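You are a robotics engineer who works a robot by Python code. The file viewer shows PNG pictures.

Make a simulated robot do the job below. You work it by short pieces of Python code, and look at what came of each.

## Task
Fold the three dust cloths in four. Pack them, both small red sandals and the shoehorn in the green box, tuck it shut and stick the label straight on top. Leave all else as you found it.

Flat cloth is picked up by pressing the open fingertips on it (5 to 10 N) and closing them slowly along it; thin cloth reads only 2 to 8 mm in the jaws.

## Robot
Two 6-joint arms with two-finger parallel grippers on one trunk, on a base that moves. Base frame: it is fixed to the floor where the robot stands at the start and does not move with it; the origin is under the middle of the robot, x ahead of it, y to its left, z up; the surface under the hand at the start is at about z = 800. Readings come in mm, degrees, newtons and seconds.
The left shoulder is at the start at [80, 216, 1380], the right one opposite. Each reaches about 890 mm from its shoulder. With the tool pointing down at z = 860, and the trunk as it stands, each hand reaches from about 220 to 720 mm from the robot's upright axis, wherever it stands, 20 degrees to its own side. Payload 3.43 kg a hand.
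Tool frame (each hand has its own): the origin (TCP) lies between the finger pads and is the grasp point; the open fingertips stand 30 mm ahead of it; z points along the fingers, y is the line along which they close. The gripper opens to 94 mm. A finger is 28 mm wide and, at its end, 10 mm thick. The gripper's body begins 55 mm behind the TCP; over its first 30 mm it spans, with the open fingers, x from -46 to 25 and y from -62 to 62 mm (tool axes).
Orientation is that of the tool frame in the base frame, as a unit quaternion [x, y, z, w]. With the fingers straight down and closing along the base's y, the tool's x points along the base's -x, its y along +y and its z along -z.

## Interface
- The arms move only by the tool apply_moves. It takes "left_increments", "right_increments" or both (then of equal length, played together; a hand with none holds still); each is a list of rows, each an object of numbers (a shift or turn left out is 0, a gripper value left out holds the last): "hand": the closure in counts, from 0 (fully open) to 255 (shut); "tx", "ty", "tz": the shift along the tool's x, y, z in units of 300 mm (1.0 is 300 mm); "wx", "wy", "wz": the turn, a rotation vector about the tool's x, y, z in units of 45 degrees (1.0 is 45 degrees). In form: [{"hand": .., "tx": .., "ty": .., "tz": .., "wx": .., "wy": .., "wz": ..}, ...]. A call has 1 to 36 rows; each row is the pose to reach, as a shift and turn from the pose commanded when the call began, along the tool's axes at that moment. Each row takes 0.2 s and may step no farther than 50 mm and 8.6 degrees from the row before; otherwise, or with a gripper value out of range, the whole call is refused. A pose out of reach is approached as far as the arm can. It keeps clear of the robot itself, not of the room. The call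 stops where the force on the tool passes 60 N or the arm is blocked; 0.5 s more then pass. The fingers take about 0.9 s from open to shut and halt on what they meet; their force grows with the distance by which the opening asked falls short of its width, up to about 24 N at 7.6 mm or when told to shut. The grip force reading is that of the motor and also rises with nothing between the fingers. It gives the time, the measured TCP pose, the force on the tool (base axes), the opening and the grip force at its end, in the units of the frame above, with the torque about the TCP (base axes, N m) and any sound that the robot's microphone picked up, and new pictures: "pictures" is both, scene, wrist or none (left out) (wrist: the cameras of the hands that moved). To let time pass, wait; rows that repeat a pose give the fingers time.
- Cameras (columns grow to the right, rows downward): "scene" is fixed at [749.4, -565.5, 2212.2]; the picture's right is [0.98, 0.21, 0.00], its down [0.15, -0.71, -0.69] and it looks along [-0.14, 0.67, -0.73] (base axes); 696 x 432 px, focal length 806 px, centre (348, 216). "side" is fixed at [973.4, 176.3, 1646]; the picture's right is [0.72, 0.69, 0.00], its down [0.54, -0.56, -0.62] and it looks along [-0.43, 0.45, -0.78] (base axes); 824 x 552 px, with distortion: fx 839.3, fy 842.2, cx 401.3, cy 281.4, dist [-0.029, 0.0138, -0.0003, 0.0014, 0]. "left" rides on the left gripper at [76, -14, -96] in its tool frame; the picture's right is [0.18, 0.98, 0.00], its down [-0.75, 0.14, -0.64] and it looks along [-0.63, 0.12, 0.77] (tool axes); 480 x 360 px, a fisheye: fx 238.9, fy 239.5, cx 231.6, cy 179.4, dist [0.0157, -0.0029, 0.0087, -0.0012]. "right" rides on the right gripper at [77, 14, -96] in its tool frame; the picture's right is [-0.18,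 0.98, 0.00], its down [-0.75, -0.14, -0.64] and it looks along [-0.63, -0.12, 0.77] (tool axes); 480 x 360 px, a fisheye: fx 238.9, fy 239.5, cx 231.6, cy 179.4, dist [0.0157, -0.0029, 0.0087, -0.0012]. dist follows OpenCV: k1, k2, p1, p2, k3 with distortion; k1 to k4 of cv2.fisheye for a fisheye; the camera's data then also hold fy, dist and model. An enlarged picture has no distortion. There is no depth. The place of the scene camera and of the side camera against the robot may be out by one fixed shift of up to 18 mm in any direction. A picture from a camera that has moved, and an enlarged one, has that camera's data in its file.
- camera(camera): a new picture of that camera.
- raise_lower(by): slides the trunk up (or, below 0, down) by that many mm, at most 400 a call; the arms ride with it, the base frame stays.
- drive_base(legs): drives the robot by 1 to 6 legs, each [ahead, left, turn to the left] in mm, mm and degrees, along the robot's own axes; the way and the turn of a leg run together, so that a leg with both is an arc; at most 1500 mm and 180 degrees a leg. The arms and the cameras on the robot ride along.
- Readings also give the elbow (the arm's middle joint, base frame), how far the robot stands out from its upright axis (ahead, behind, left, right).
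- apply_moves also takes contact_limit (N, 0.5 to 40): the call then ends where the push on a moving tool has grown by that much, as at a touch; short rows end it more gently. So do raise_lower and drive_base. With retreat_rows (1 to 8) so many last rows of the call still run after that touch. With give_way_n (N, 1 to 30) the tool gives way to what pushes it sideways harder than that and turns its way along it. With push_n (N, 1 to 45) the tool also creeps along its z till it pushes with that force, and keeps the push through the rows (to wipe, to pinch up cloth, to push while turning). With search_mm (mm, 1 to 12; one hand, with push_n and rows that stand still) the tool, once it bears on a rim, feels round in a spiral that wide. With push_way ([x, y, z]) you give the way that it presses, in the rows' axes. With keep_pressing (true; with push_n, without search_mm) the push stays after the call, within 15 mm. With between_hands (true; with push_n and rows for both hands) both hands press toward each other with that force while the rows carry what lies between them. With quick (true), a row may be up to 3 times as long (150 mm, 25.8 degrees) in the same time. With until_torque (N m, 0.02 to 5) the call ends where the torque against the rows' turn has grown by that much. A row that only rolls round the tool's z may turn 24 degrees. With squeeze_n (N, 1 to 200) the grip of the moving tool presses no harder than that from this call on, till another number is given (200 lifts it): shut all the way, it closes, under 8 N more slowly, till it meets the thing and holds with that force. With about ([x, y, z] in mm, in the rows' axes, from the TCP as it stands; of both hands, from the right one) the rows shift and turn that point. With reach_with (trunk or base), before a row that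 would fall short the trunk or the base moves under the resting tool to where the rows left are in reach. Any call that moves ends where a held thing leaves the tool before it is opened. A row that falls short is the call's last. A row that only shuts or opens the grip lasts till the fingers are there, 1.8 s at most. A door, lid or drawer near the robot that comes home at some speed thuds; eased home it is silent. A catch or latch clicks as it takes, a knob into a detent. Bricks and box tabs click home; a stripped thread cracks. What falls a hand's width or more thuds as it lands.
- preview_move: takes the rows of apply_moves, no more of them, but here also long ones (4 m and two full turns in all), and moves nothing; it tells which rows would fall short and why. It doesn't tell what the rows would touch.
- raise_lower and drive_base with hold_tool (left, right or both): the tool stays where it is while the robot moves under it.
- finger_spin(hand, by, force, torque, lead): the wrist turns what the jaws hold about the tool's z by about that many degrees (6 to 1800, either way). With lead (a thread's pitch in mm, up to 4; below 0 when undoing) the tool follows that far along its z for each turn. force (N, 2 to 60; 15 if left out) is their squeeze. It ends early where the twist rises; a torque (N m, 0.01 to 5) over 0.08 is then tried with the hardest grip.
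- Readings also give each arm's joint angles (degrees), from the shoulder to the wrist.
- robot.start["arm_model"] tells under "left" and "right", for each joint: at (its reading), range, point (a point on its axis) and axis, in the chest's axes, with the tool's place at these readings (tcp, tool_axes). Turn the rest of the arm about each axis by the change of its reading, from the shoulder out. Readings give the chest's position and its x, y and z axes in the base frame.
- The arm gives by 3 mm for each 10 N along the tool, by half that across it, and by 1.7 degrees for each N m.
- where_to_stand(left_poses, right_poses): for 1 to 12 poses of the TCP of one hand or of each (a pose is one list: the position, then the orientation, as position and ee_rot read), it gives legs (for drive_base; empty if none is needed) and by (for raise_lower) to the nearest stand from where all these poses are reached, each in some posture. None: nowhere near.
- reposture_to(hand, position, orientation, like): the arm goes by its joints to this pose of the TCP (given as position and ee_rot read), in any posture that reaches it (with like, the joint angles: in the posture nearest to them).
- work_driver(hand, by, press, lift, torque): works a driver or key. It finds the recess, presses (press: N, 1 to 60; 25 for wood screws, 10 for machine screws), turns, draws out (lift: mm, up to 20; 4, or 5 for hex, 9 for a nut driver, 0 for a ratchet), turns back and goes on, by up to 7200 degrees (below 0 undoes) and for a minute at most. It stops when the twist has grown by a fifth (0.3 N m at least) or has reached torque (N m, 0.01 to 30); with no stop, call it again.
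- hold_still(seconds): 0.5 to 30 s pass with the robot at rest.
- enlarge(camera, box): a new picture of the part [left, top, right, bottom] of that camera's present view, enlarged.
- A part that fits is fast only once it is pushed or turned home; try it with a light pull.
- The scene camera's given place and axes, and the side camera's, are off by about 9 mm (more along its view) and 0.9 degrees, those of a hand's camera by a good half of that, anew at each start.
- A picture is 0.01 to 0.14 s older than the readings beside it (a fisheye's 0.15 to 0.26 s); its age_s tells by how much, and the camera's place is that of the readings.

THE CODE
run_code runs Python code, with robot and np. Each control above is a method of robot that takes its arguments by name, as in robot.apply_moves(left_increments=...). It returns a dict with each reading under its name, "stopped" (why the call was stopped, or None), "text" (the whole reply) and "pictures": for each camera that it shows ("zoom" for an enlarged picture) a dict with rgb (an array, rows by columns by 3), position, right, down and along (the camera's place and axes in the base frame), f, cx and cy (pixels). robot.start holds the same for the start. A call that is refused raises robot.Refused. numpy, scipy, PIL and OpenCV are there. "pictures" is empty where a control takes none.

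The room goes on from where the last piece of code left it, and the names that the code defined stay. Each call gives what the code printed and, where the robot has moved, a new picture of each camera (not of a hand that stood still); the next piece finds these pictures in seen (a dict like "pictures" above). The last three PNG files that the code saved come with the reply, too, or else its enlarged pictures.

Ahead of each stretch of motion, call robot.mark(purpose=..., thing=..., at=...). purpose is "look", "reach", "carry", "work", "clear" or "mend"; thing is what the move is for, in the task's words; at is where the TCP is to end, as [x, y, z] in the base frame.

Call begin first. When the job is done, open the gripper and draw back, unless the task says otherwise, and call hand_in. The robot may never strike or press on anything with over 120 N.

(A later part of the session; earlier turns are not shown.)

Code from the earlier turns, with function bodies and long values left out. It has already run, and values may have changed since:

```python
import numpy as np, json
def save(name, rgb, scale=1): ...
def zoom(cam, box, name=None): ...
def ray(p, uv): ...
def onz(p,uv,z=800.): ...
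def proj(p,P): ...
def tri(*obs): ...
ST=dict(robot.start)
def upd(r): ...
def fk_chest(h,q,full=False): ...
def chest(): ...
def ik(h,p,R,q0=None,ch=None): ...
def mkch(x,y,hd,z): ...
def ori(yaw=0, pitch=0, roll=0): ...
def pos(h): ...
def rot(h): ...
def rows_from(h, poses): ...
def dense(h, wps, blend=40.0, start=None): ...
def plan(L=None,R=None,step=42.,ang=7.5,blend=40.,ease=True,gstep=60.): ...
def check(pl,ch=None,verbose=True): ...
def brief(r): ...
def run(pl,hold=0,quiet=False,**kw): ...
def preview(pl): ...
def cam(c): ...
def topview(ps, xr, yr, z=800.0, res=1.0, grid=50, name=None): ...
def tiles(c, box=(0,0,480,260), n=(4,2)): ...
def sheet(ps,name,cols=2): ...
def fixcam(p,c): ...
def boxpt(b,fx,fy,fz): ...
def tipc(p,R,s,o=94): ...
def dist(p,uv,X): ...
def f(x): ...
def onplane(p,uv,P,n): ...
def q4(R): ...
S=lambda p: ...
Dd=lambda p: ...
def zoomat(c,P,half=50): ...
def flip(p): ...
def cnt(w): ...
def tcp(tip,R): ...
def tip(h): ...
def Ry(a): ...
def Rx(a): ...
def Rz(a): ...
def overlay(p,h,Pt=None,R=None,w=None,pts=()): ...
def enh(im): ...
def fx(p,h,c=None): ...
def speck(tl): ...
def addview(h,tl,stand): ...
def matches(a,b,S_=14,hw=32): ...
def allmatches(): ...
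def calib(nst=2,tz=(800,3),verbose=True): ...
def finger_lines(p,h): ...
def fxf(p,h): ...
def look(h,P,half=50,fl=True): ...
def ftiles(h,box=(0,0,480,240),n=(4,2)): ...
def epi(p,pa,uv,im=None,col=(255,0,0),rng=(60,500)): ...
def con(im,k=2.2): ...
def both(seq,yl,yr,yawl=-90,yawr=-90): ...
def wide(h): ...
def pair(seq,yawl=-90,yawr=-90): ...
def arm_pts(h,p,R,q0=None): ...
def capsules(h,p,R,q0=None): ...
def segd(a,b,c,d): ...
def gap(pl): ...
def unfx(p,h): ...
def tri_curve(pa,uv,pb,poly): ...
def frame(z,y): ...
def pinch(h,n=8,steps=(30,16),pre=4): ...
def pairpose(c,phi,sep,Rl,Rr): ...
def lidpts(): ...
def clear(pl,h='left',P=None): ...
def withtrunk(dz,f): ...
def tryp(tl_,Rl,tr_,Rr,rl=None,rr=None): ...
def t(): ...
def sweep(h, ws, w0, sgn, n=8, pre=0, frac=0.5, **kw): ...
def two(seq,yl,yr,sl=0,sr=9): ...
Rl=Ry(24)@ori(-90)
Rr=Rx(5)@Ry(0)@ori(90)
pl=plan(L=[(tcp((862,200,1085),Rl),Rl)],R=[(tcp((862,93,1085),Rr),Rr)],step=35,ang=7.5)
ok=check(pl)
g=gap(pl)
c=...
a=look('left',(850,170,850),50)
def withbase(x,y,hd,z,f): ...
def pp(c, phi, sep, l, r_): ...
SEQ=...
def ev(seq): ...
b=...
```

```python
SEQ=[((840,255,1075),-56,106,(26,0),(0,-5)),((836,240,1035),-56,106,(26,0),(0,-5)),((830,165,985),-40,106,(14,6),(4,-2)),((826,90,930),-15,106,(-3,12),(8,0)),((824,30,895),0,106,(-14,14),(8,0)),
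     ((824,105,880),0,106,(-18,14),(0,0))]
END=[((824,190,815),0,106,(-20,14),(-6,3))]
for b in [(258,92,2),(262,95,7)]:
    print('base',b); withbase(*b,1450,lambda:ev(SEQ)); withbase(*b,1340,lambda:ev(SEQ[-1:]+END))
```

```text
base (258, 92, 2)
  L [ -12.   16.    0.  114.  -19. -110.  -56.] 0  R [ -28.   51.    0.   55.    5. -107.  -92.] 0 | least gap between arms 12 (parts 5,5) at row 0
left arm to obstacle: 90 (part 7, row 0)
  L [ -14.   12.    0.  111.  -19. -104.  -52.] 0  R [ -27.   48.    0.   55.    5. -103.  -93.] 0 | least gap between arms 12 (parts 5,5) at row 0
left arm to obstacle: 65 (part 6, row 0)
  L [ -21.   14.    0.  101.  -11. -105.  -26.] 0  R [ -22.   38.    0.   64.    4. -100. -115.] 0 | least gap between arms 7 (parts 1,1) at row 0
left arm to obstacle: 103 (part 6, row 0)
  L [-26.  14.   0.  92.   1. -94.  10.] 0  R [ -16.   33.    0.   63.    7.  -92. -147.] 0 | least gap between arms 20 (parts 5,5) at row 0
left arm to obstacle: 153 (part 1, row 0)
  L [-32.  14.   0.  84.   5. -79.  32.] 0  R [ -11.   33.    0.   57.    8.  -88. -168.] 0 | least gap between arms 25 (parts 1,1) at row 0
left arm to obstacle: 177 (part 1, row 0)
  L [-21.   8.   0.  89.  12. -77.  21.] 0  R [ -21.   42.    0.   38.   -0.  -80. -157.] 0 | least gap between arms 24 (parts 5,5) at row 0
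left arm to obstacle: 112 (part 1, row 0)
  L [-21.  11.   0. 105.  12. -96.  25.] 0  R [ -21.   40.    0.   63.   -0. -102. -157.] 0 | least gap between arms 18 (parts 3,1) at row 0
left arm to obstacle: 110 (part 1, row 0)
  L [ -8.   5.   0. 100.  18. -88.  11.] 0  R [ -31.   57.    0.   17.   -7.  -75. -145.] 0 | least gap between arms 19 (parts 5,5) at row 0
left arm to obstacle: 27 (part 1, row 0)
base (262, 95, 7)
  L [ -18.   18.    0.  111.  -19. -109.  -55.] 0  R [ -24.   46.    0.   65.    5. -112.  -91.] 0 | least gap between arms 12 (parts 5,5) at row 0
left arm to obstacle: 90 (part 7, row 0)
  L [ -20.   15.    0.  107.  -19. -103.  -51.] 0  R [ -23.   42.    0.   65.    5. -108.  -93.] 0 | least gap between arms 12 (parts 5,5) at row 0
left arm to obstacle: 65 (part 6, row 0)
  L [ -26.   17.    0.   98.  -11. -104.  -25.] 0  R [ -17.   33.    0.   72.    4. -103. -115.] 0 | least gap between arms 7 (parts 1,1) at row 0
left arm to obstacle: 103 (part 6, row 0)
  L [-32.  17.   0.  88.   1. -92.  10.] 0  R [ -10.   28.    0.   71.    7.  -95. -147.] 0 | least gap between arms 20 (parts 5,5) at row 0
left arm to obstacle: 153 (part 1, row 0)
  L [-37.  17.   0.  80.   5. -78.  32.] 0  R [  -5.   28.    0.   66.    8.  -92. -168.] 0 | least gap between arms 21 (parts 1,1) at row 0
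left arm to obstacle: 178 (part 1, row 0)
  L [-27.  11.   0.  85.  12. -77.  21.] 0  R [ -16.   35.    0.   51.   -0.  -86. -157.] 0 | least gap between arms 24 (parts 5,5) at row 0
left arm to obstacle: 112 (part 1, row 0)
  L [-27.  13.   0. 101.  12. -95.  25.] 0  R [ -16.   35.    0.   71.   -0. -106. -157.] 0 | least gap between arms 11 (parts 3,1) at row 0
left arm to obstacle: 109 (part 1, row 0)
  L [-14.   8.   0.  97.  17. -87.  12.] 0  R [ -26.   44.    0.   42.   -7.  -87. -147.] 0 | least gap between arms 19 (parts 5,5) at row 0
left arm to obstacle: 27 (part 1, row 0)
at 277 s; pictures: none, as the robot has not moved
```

```python
print(ST['robot x, y, heading'])
for b in [(254,74,0),(262,95,7)]:
    withbase(*b,1450,lambda:tryp(tip('left'),rot('left'),tip('right'),rot('right')))
# riding along
def ride(x,y,hd):
    x0,y0,h0=ST['robot x, y, heading']; Z=Rz(hd-h0)
    f=lambda p:np.array([x,y,0])+Z@(np.array(p)-[x0,y0,0])
    return f(tip('left')),Z@rot('left'),f(tip('right')),Z@rot('right')
for b in [(260,85,0),(262,80,2)]:
    t_=ride(*b); print(t_[0],t_[2]); withbase(*b,1450,lambda:tryp(*t_))
print('seq')
for b in [(268,80,1)]:
    t_=ride(*b); print(t_[0],t_[2]); withbase(*b,1450,lambda:tryp(*t_)); withbase(*b,1450,lambda:ev(SEQ)); withbase(*b,1320,lambda:ev(SEQ[-1:]+END))
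```

```text
[246.0, 52.9, -7.9]
  L [ -12.   22.    0.  107.   -5. -105.  -80.] 0  R [ -22.   42.    0.   75.    5. -115.  -66.] 2 | least gap between arms 11 (parts 5,5) at row 0
left arm to obstacle: 148 (part 6, row 0)
  L [ -22.   26.    0.  101.   -6. -103.  -78.] 0  R [ -13.   35.    0.   85.    5. -115.  -67.] 30 | least gap between arms 11 (parts 5,5) at row 0
left arm to obstacle: 148 (part 6, row 0)
[ 849.9  314.5 1085.6] [ 864.2  209.2 1085.9]
  L [   0.   19.    0.  112.   -3. -107.  -84.] 0  R [ -31.   51.    0.   58.    5. -107.  -65.] 0 | least gap between arms 11 (parts 5,5) at row 0
left arm to obstacle: 69 (part 6, row 0)
[ 843.5  330.  1085.6] [ 861.5  225.2 1085.9]
  L [   0.   19.    0.  112.   -3. -107.  -84.] 0  R [ -31.   51.    0.   58.    5. -107.  -65.] 0 | least gap between arms 11 (parts 5,5) at row 0
left arm to obstacle: 55 (part 6, row 0)
seq
[ 853.8  319.8 1085.6] [ 869.9  214.7 1085.9]
  L [   0.   19.    0.  112.   -3. -107.  -84.] 0  R [ -31.   51.    0.   58.    5. -107.  -65.] 0 | least gap between arms 11 (parts 5,5) at row 0
left arm to obstacle: 69 (part 6, row 0)
  L [  -9.   13.    0.  117.  -18. -110.  -57.] 0  R [ -31.   52.    0.   54.    5. -106.  -91.] 0 | least gap between arms 12 (parts 5,5) at row 0
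left arm to obstacle: 90 (part 7, row 0)
  L [ -12.   10.    0.  114.  -18. -104.  -53.] 0  R [ -30.   48.    0.   55.    5. -103.  -92.] 0 | least gap between arms 12 (parts 5,5) at row 0
left arm to obstacle: 65 (part 6, row 0)
  L [ -19.   12.    0.  105.  -11. -105.  -27.] 0  R [ -25.   38.    0.   64.    4.  -99. -114.] 0 | least gap between arms 10 (parts 1,1) at row 0
left arm to obstacle: 103 (part 6, row 0)
  L [-25.  11.   0.  96.   1. -95.   9.] 0  R [ -18.   33.    0.   63.    7.  -92. -145.] 0 | least gap between arms 20 (parts 5,5) at row 0
left arm to obstacle: 154 (part 1, row 0)
  L [-31.  11.   0.  88.   5. -80.  31.] 0  R [ -13.   32.    0.   58.    8.  -88. -166.] 0 | least gap between arms 26 (parts 5,5) at row 0
left arm to obstacle: 178 (part 1, row 0)
  L [-19.   5.   0.  92.  12. -78.  20.] 0  R [ -23.   42.    0.   38.   -0.  -80. -156.] 0 | least gap between arms 24 (parts 5,5) at row 0
left arm to obstacle: 113 (part 1, row 0)
  L [ -19.   10.    0.  111.   12. -101.   25.] 0  R [ -23.   40.    0.   65.   -0. -105. -156.] 0 | least gap between arms 14 (parts 3,1) at row 0
left arm to obstacle: 111 (part 1, row 0)
  L [ -5.   3.   0. 106.  18. -93.  10.] 0  R [ -33.   53.    0.   29.   -7.  -83. -145.] 0 | least gap between arms 19 (parts 5,5) at row 0
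left arm to obstacle: 28 (part 1, row 0)
at 277 s; pictures: none, as the robot has not moved
```

```python
robot.mark(purpose='mend',thing='cream dust cloth, lay the curled strip on its back so that it splays',at=[810,300,1100])
r=upd(robot.drive_base(legs=[[20,29,8.9]])); brief(r); print(ST['robot x, y, heading'],tip('left'),tip('right'))
def ppl(seq,**kw):
    L=[];R=[]
    for s in seq:
        a,Rl,b,Rr=pp(*s); L.append((tcp(a,Rl),Rl)); R.append((tcp(b,Rr),Rr))
    return plan(L=L,R=R,**kw)
pl=ppl([((842,262,1068),-56,106,(26,0),(0,-5))],step=25,ang=5)
ok=check(pl); g=gap(pl); c=clear(pl)
if ok and g>4 and c>10:
    r=run(pl,hold=2)
    a=look('left',(835,275,835),60); b=look('right',(850,255,835),60)
    sheet([con(a['rgb'],2),con(b['rgb'],2)],'a.png')
    ta=topview([a],(760,940),(180,360),830,0.4,20,'b.png'); tb=topview([b],(760,940),(180,360),830,0.4,20,'c.png')
```

```text
t=278.6 stopped=None
  left [842.6, 323.0, 1111.8] F [1.2, 0.3, -0.6] open 3.0 grip 23.9
  right [871.4, 216.9, 1115.0] F [1.2, 0.7, 0.2] open 2.1 grip 19.8
[268.7, 82.8, 0.8] [ 854.6  324.7 1084.4] [ 871.   219.4 1085.1]
left 7 rows; worst ik err 0.0 
   qmin [  -8.8   12.7    0.   113.5  -18.2 -109.1  -81.5] qmax [  -0.2   17.9    0.   117.2   -4.3 -107.6  -57.2] 
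   qend [  -8.8   12.7    0.   117.2  -18.2 -109.1  -57.2]
right 7 rows; worst ik err 0.0 
   qmin [ -31.5   50.9    0.    53.2    4.8 -107.2  -90.6] qmax [ -31.2   52.     0.    58.1    5.3 -105.2  -67.2] 
   qend [ -31.2   52.     0.    53.2    5.3 -105.2  -90.6]
least gap between arms 9 (parts 5,5) at row 2
left arm to obstacle: 61 (part 6, row 1)
t=281.5 stopped=None
  left [800.7, 296.1, 1096.0] F [1.6, 0.5, 0.0] open 3.0 grip 23.3
  right [872.2, 213.0, 1099.0] F [-0.1, 0.8, 0.5] open 2.1 grip 19.5
at 282 s; pictures: scene, right, left, side, a.png, b.png, c.png
```

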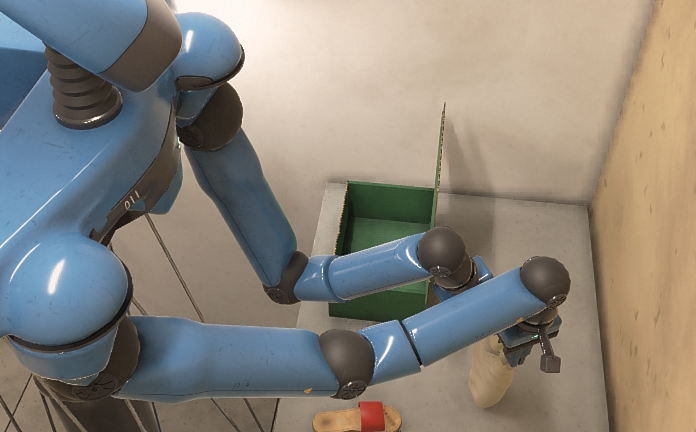

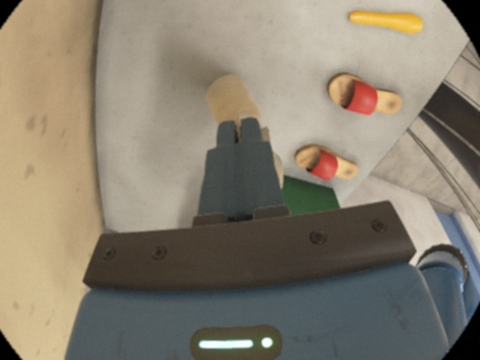

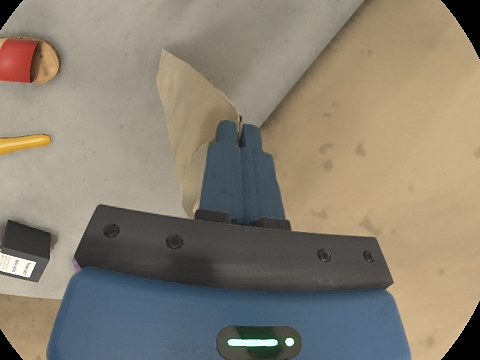

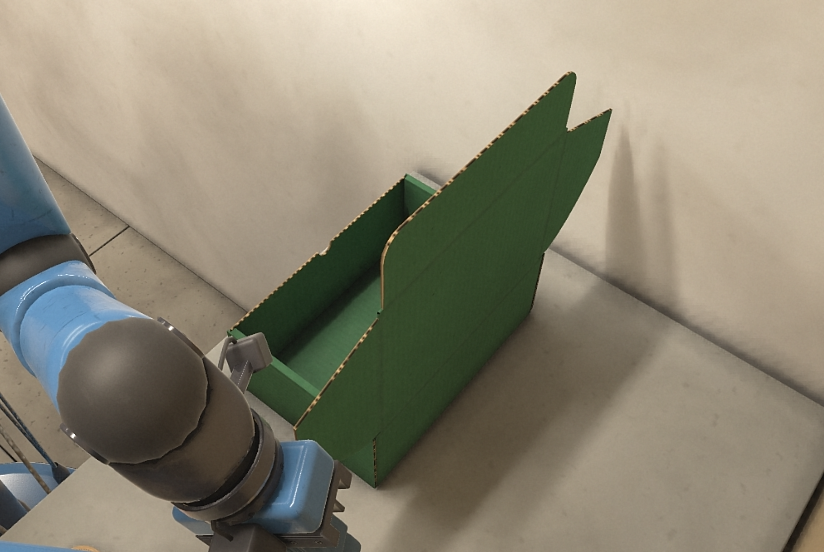

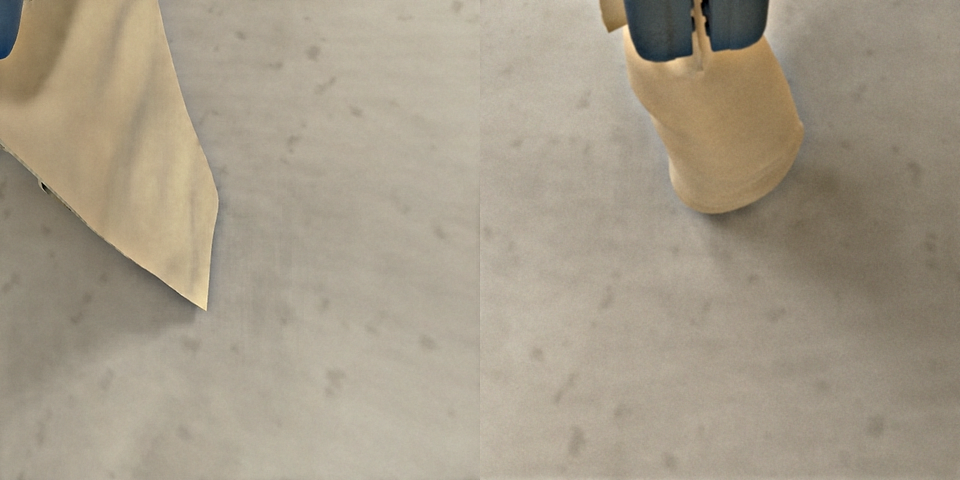

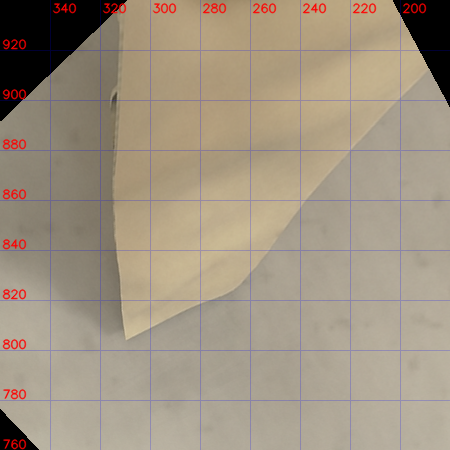

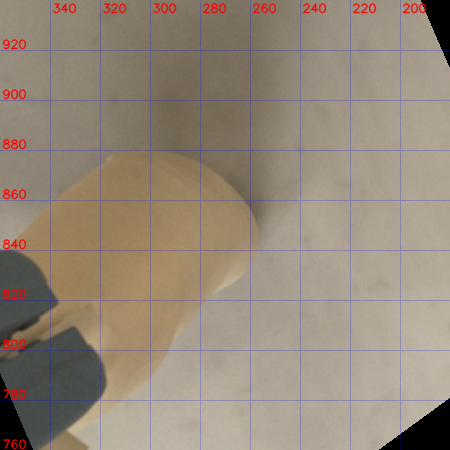

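```python
robot.mark(purpose='work',thing='cream dust cloth, lay the strip out flat',at=[773,45,925])
pl=ppl([((840,250,1035),-56,106,(26,0),(0,-5)),((834,172,985),-40,106,(14,7),(4,-2)),((828,97,930),-15,106,(-3,12),(8,0)),((826,40,895),0,106,(-14,14),(8,0))],step=22,ang=5,blend=25)
ok=check(pl); g=gap(pl); c=clear(pl)
if ok and g>4 and c>10:
    r=run(pl,hold=1)
    topview(wide('left'),(700,960),(0,340),803,0.5,20,'a.png'); topview(wide('right'),(700,960),(0,340),803,0.5,20,'b.png')
    c=S(zoom('scene',[400,370,540,432])); save('c.png',con(c['rgb'],2)); print(tip('left'),tip('right'))
```

```text
left 17 rows; worst ik err 0.0 
   qmin [ -29.5   10.2    0.    89.   -18.2 -107.4  -56.4] qmax [ -9.1  11.8   0.  116.3   5.2 -80.5  30.5] 
   qend [-29.5  10.5   0.   89.    5.2 -80.5  30.5]
right 17 rows; worst ik err 0.0 
   qmin [ -31.    32.9    0.    52.2    3.6 -104.  -165.3] qmax [-14.2  51.2   0.   63.    7.7 -87.8 -90.8] 
   qend [ -14.2   32.9    0.    57.     7.7  -87.8 -165.3]
least gap between arms 11 (parts 5,5) at row 3
left arm to obstacle: 60 (part 6, row 2)
t=286.7 stopped=None
  left [765.6, 46.7, 923.1] F [1.6, 0.8, 0.0] open 3.0 grip 23.8
  right [879.3, 35.8, 924.9] F [2.0, -1.9, 1.1] open 2.1 grip 19.0
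[772.9  39.7 894.9] [879.3  40.  895.2]
at 287 s; pictures: scene, right, left, side, a.png, b.png, c.png
```

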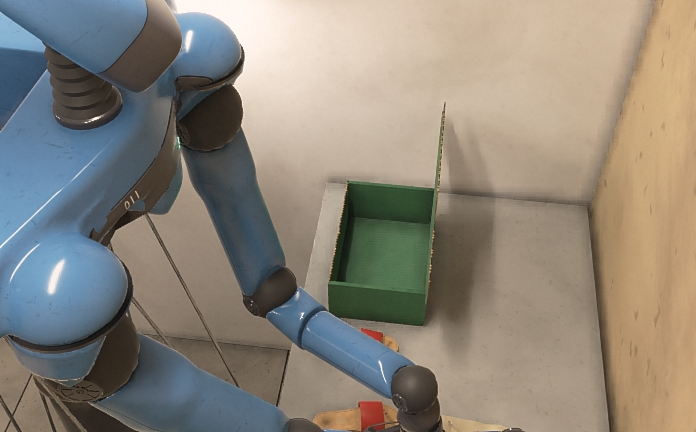

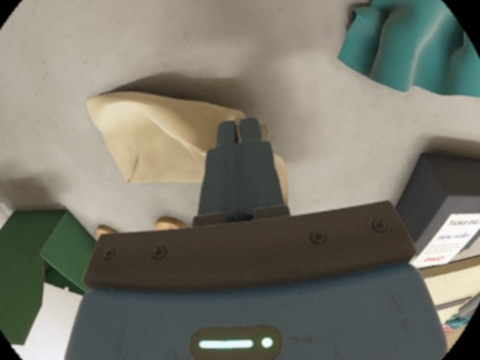

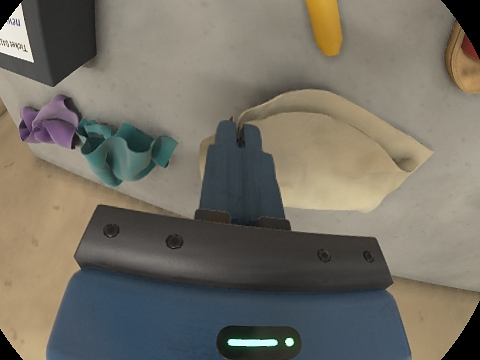

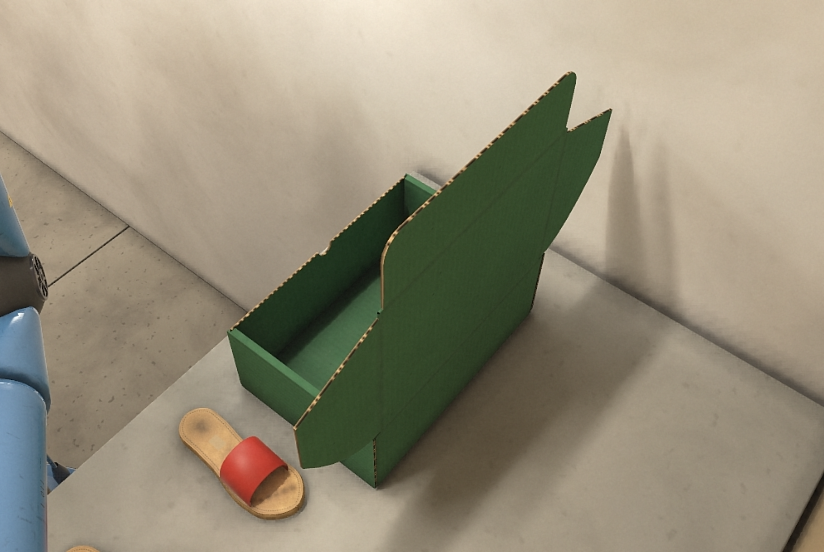

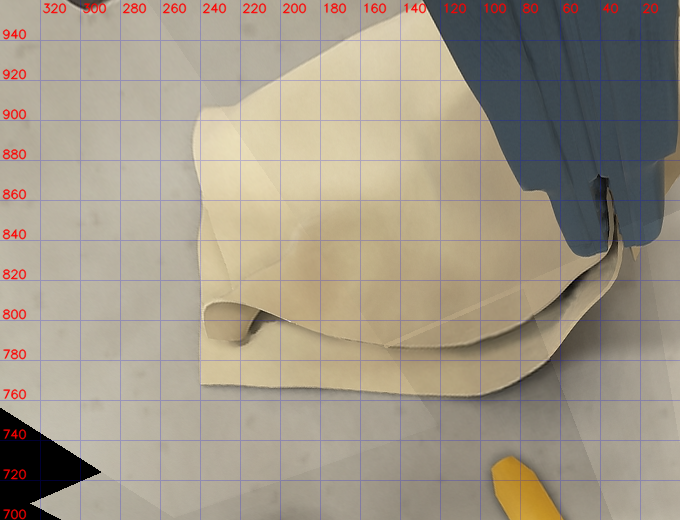

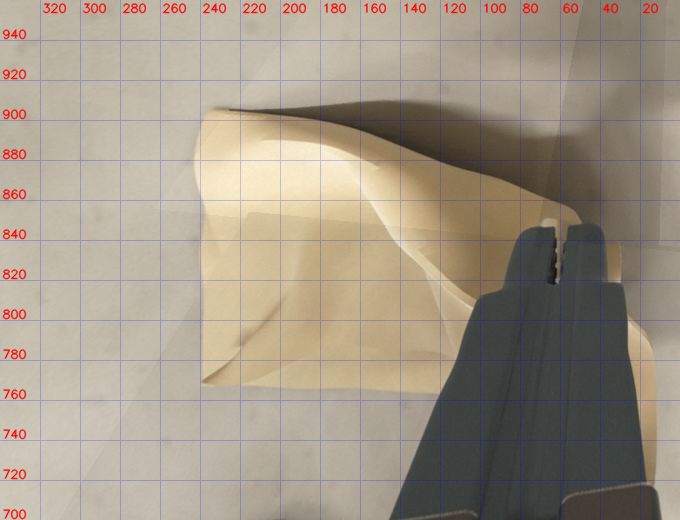

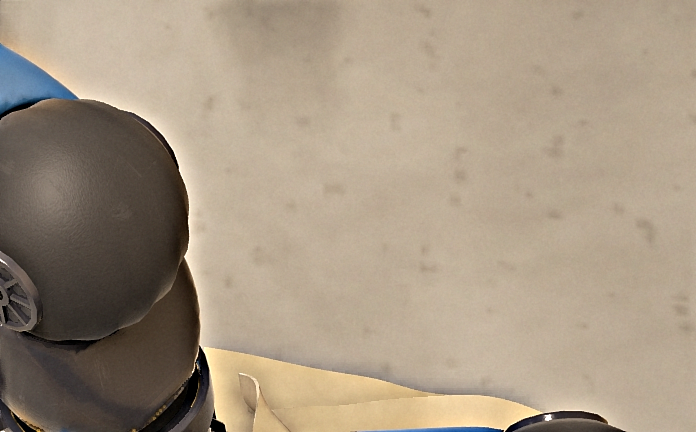

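```python
a=look('left',(800,215,810),45); b=look('right',(800,215,810),45)
sheet([con(a['rgb'],2),con(b['rgb'],2)],'a.png')
a=look('left',(840,160,820),95); b=look('right',(850,160,820),95)
sheet([con(a['rgb'],2),con(b['rgb'],2)],'b.png')
c=S(zoom('scene',[430,405,520,432])); save('c.png',con(c['rgb'],2))
```

```text
at 287 s; pictures: a.png, b.png, c.png
```

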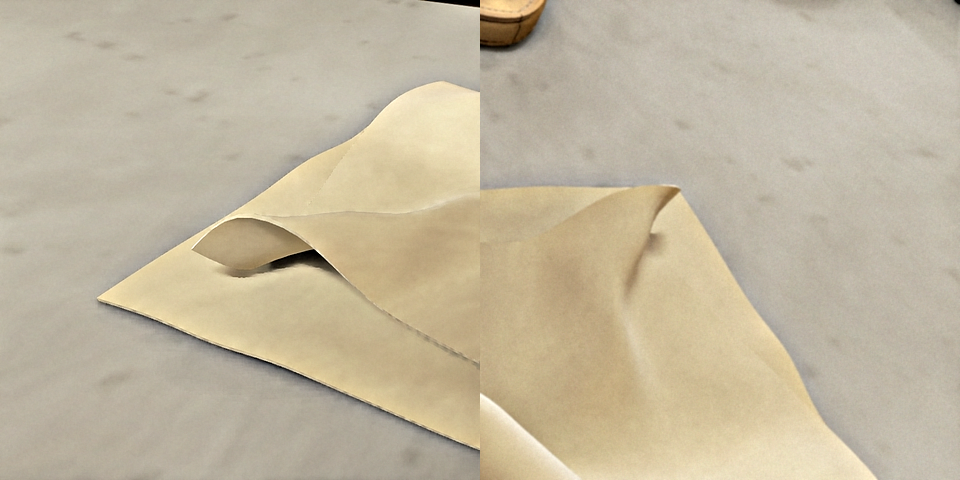

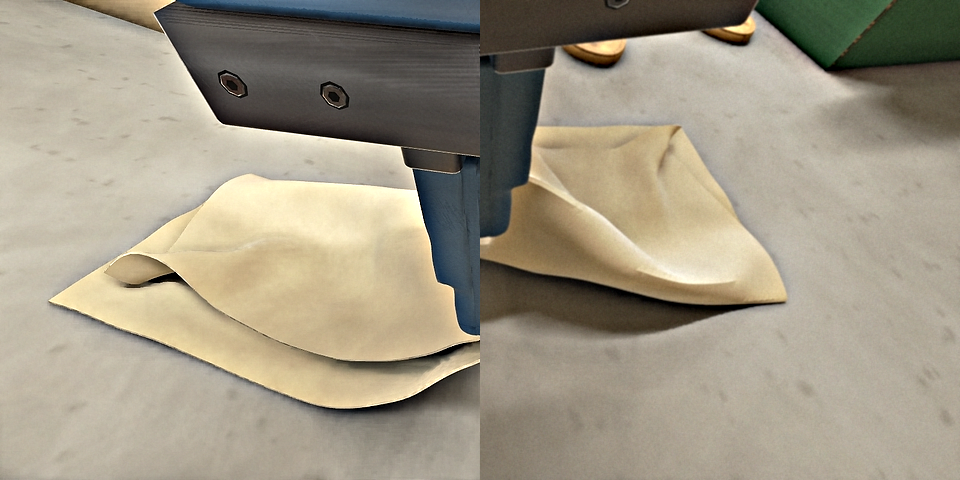

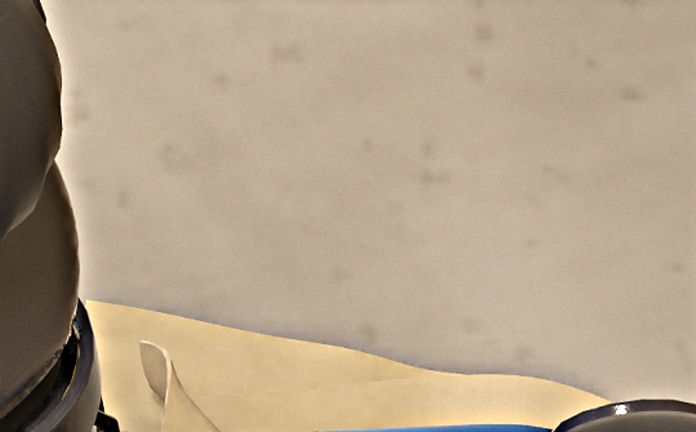

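```python
robot.mark(purpose='mend',thing='cream dust cloth, lay the strip down to free a hand',at=[766,10,842])
pl=ppl([((826,18,852),0,106,(-14,14),(4,0)),((826,1,812),0,106,(-14,14),(2,0))],step=22,ang=5,blend=25)
ok=check(pl); g=gap(pl); c=clear(pl)
if ok and g>4 and c>10:
    r=run(pl,hold=0)
    robot.mark(purpose='clear',thing='cream dust cloth',at=list(pos('left')+[0,0,50]))
    pl={h:[(pos(h),rot(h),cnt(w)) for w in (20,45,45,45)]+[(pos(h)+[0,0,dz],rot(h),cnt(45)) for dz in (15,45)] for h in ('left','right')}
    r=run(pl)
    topview(wide('left'),(700,960),(-80,300),803,0.5,20,'a.png'); topview(wide('right'),(700,960),(-80,300),803,0.5,20,'b.png')
    print(tip('left'),tip('right'))
```

```text
left 6 rows; worst ik err 0.0 
   qmin [-33.9  10.8   0.   67.4   4.1 -78.9  30.9] qmax [-30.   15.3   0.   87.2   5.1 -63.4  33.7] 
   qend [-33.9  15.3   0.   67.4   4.1 -63.4  33.7]
right 6 rows; worst ik err 0.0 
   qmin [ -14.1   33.1    0.    31.     2.1  -86.5 -167.3] qmax [ -12.7   38.9    0.    55.2    7.   -69.4 -165.5] 
   qend [ -12.7   38.9    0.    31.     2.1  -69.4 -167.3]
least gap between arms 21 (parts 1,1) at row 2
left arm to obstacle: 173 (part 1, row 0)
t=288.6 stopped=None
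  left [765.7, 8.4, 841.2] F [2.4, 0.3, 2.7] open 3.0 grip 24.3
  right [879.5, 0.2, 842.9] F [-1.2, 0.0, 3.5] open 2.1 grip 19.2
t=291.0 stopped=None
  left [766.1, 8.8, 885.7] F [-0.7, 0.1, -0.1] open 45.0 grip 0.0
  right [879.4, -0.3, 886.9] F [1.9, -1.3, -1.4] open 45.0 grip 0.0
[773.4   1.7 857.5] [879.5   0.7 856.9]
at 291 s; pictures: scene, right, left, side, a.png, b.png
```

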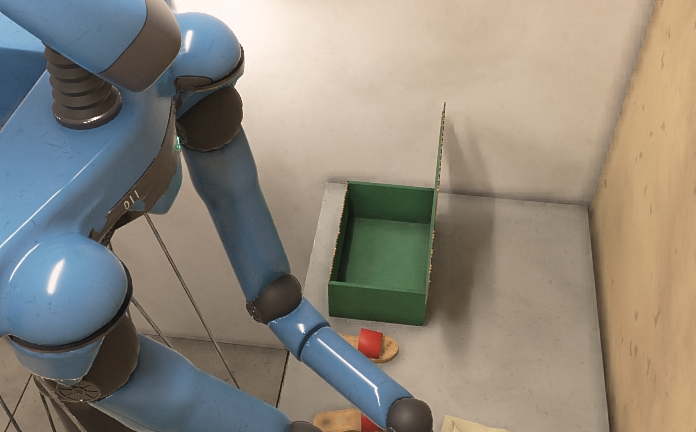

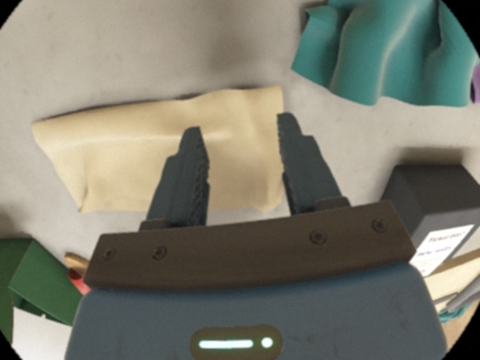

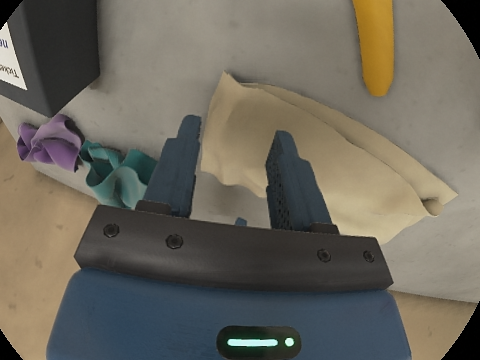

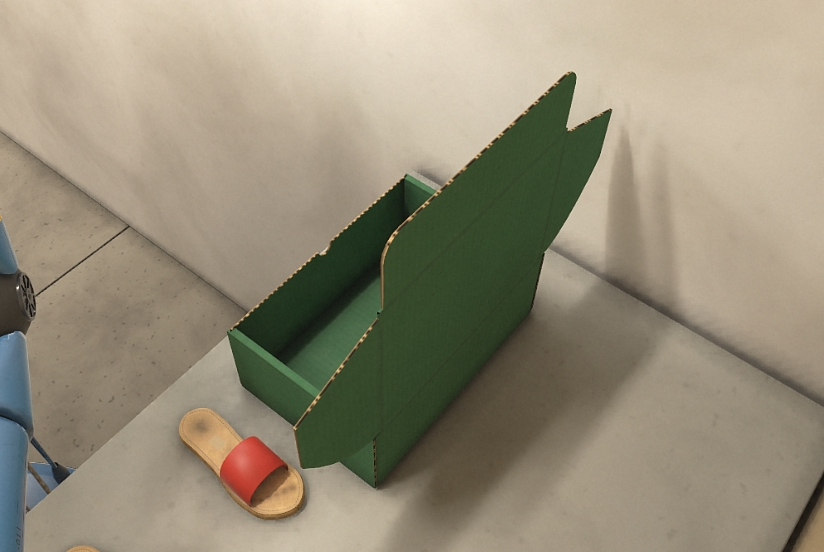

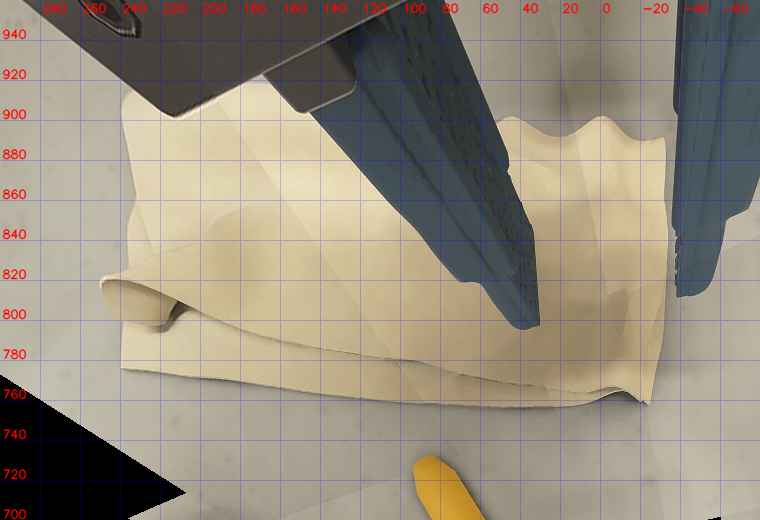

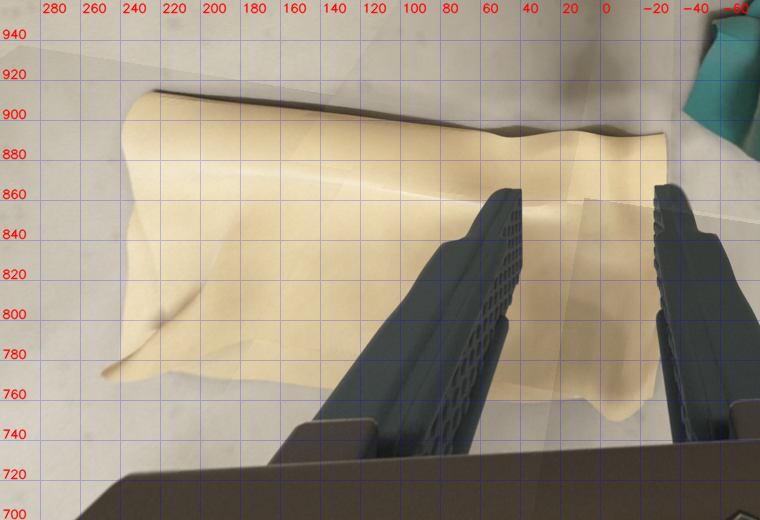

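```python
a=look('left',(795,215,815),35); b=look('right',(795,215,815),35); c=S(zoom('scene',[435,408,475,432]))
sheet([con(a['rgb'],2),con(b['rgb'],2)],'a.png'); save('b.png',con(c['rgb'],2))
print(a['position'],b['position'],c['rgb'].shape)
```

```text
[666.7  13.8 964.8] [954.2 -12.8 984.9] (432, 696, 3)
at 291 s; pictures: a.png, b.png
```

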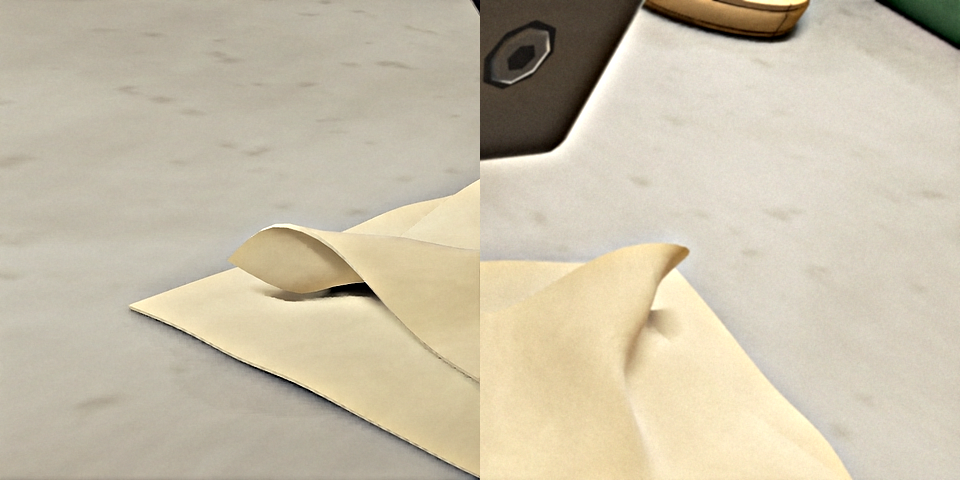

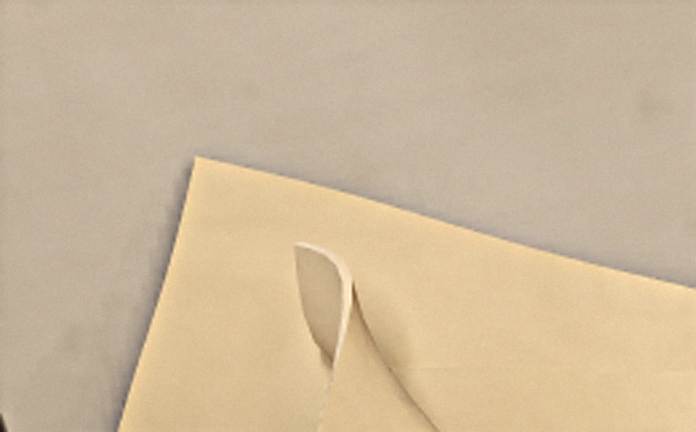

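```python
C,e=tri((a,(230,262)),(b,(208,250)),(c,(295,245))); print('corner',C,e)
print(tri((a,(230,262)),(c,(295,245))), tri((a,(230,262)),(b,(208,250))))
# near long edge: left view points against the scene curve
for uv in [(255,233),(285,225),(320,238),(360,278),(400,325)]:
    print('long',uv,tri_curve(a,uv,c,[(295,245),(320,247),(343,265),(349,290),(340,340),(320,425)]))
for uv in [(265,280),(300,292)]:
    print('short',uv,tri_curve(a,uv,c,[(295,245),(300,300),(312,345),(332,368)]))
print('low corner',onz(a,(130,307),801.5),onz(c,(196,157),801.5))
```

```text
corner [787.1 226.  817.2] [3.9 2.5 4.3]
(array([785.4, 222.6, 819.4]), array([3.7, 3.7])) (array([789.8, 224.7, 817.6]), array([2.2, 2.2]))
long (255, 233) (array([789.5, 210.5, 829.8]), np.float64(0.023211450021086093))
long (285, 225) (array([788.8, 199.2, 836.9]), np.float64(0.02421291252709887))
long (320, 238) (array([789. , 192.5, 836.2]), np.float64(1.162238669239725))
long (360, 278) (array([791.7, 195.5, 823.1]), np.float64(5.584165546854267))
long (400, 325) (array([794.4, 199.2, 806.4]), np.float64(10.993779729862249))
short (265, 280) (array([789. , 213.5, 814.5]), np.float64(0.007302947315121877))
short (300, 292) (array([791.3, 212.6, 810.6]), np.float64(3.1338191702351437))
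low corner [776.8 241.2 801.5] [770.1 245.5 801.5]
at 291 s; pictures: none, as the robot has not moved
```

```python
RC=ori(-90); RP=Ry(12)@ori(150)
robot.mark(purpose='mend',thing='cream dust cloth, curled corner',at=list(tcp((791,228,808),RC)))
Rm=Ry(6)@ori(-50)
pl=plan(L=[(tcp((780,130,885),Rm),Rm,cnt(34)),(tcp((791,230,858),RC),RC,cnt(26))],
        R=[(tcp((890,-90,925),Ry(5)@ori(168)),Ry(5)@ori(168),cnt(45)),(tcp((900,-190,950),RP),RP,cnt(45))],ang=8.2)
ok=check(pl); g=gap(pl); c=clear(pl)
if ok and g>4 and c>10:
    r=run(pl)
    a=look('left',(792,218,818),35)
    save('a.png',overlay(dict(a,rgb=con(a['rgb'],2)),'left',(791,228,808),RC,26,[(790,225,818)]))
    C,e=None,None; print(tip('left'),a['position'])
```

```text
left 13 rows; worst ik err 0.0 
   qmin [-32.9  13.6   0.   78.4  -1.7 -93.7 -81.3] qmax [ -9.5  15.1   0.   84.2   4.2 -74.2  29.5] 
   qend [ -9.5  15.1   0.   78.6   0.  -93.7 -81.3]
right 13 rows; worst ik err 0.0 
   qmin [ -12.1   24.8    0.    51.7   -0.3  -94.  -166.8] qmax [   7.3   32.7    0.    79.8    1.7  -83.5 -156.3] 
   qend [   7.3   24.8    0.    79.8    1.3  -92.6 -156.3]
least gap between arms 18 (parts 1,1) at row 0
left arm to obstacle: 52 (part 6, row 11)
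t=294.2 stopped=None
  left [790.5, 229.5, 887.7] F [0.9, 0.1, 1.2] open 24.9 grip 0.0
  right [894.2, -189.6, 979.8] F [0.5, 1.2, 1.2] open 45.0 grip 0.0
[790.5 229.4 857.7] [775.7 308.8 987.1]
at 294 s; pictures: scene, right, left, side, a.png
```

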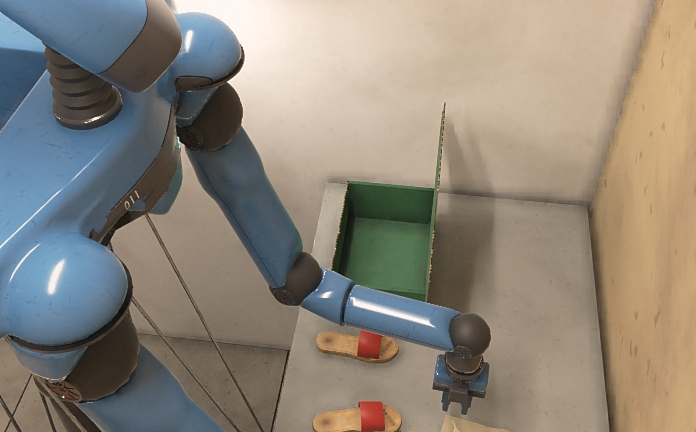

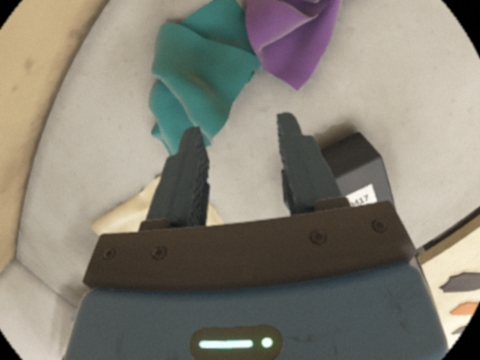

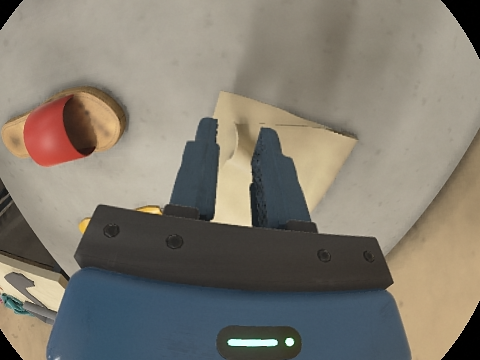

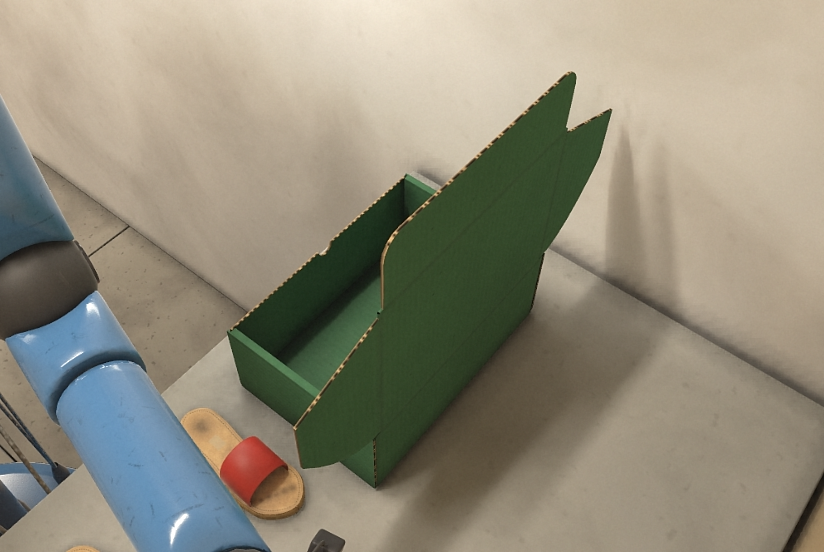

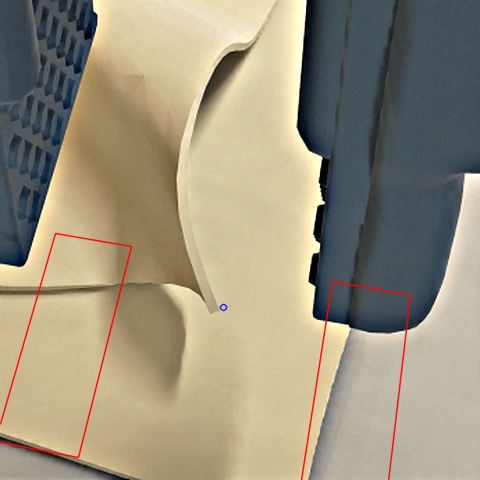

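```python
pl=plan(L=[(tcp((793,227,809),RC),RC,cnt(25))],step=25)
pl['left']+=[(pl['left'][-1][0],RC,255)]
r=run(pl)
if ST['left_opening']>0.6:
    R1=Ry(18)@ori(-90); R2=Ry(30)@ori(-90)
    pl=plan(L=[(tcp((790,232,826),R1),R1),(tcp((783,243,812),R2),R2)],step=14,ang=6,blend=10)
    check(pl); c=clear(pl)
    if c>10: r=run(pl,hold=1)
a=look('left',(800,225,810),50); save('a.png',con(a['rgb'],2))
topview(wide('left'),(700,960),(0,300),803,0.5,20,'b.png'); print(tip('left'))
```

```text
t=296.1 stopped=None
  left [792.2, 227.3, 839.5] F [-0.2, 0.9, 0.7] open 1.8 grip 24.1
  right [893.7, -189.5, 979.4] F [0.2, 0.8, 0.1] open 45.0 grip 0.1
left 7 rows; worst ik err 0.0 
   qmin [-10.8  -3.9   0.   70.7  -6.  -83.1 -80.5] qmax [-10.   14.7   0.   87.9  -0.6 -54.5 -78. ] 
   qend [-10.5  -3.9   0.   87.9  -6.  -54.5 -78. ]
left arm to obstacle: 35 (part 6, row 4)
t=298.0 stopped=None
  left [768.8, 242.3, 838.3] F [1.3, -0.1, 0.2] open 1.8 grip 23.8
  right [893.8, -189.6, 979.4] F [0.7, -0.3, -0.5] open 45.0 grip 0.1
[783.6 242.4 812.2]
at 298 s; pictures: scene, left, side, a.png, b.png
```

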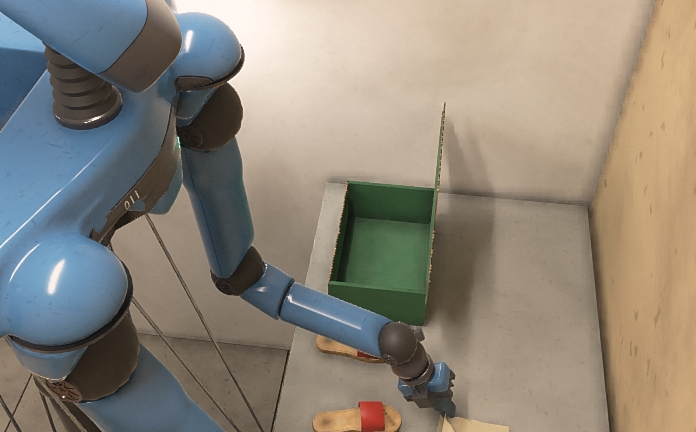

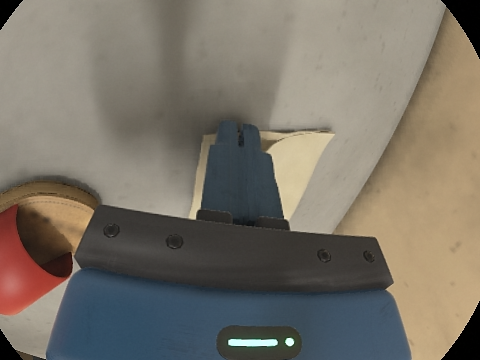

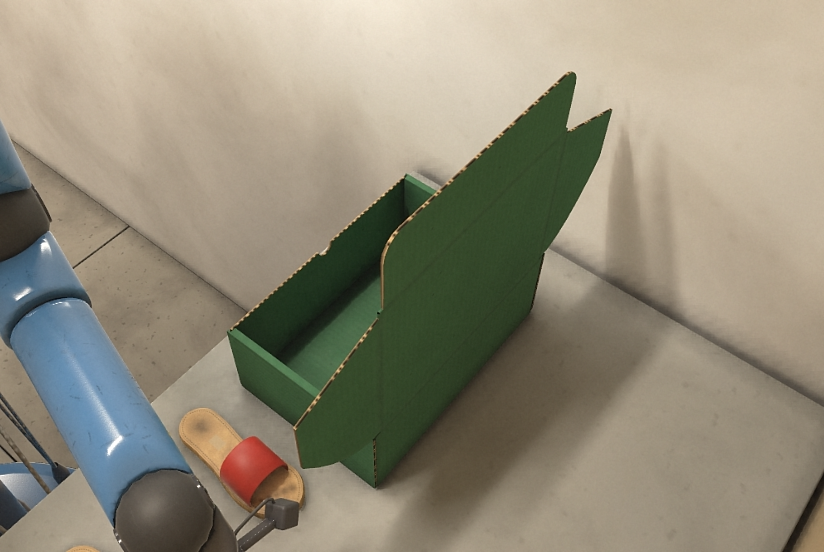

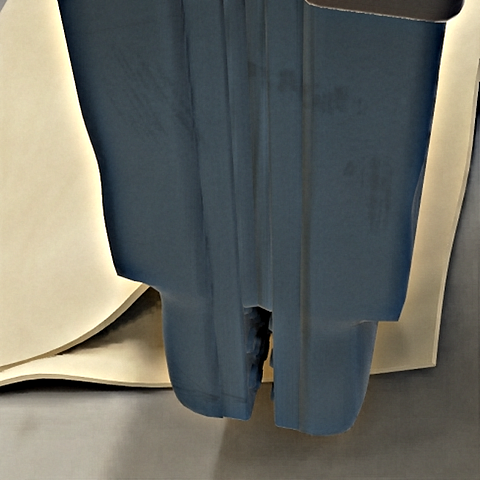

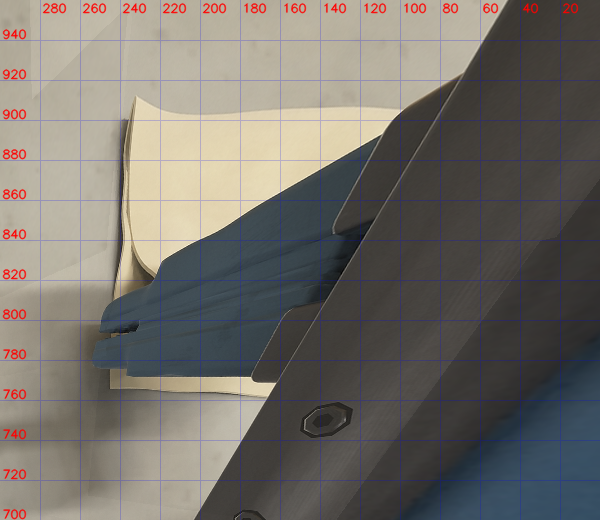

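```python
robot.mark(purpose='clear',thing='cream dust cloth corner',at=list(pos('left')+[8,0,45]))
h='left'
pl={h:[(pos(h),rot(h),cnt(26))]*3+[(pos(h)+[dx,0,dz],rot(h),cnt(26)) for dx,dz in ((1,12),(5,30),(12,48))]}
clear(pl); r=run(pl)
a=look('left',(800,225,810),50); save('a.png',con(a['rgb'],2))
topview(wide('left'),(700,960),(0,300),803,0.5,20,'b.png'); print(tip('left'))
c=S(zoom('scene',[430,405,520,432])); save('c.png',con(c['rgb'],2))
```

```text
left arm to obstacle: 12 (part 6, row 5)
t=300.3 stopped=None
  left [780.3, 243.1, 886.3] F [-0.2, 0.1, -1.5] open 25.8 grip 0.2
  right [893.8, -189.5, 979.4] F [0.6, -0.3, -0.6] open 45.0 grip 0.0
[795.2 243.2 860.3]
at 300 s; pictures: scene, left, side, a.png, b.png, c.png
```

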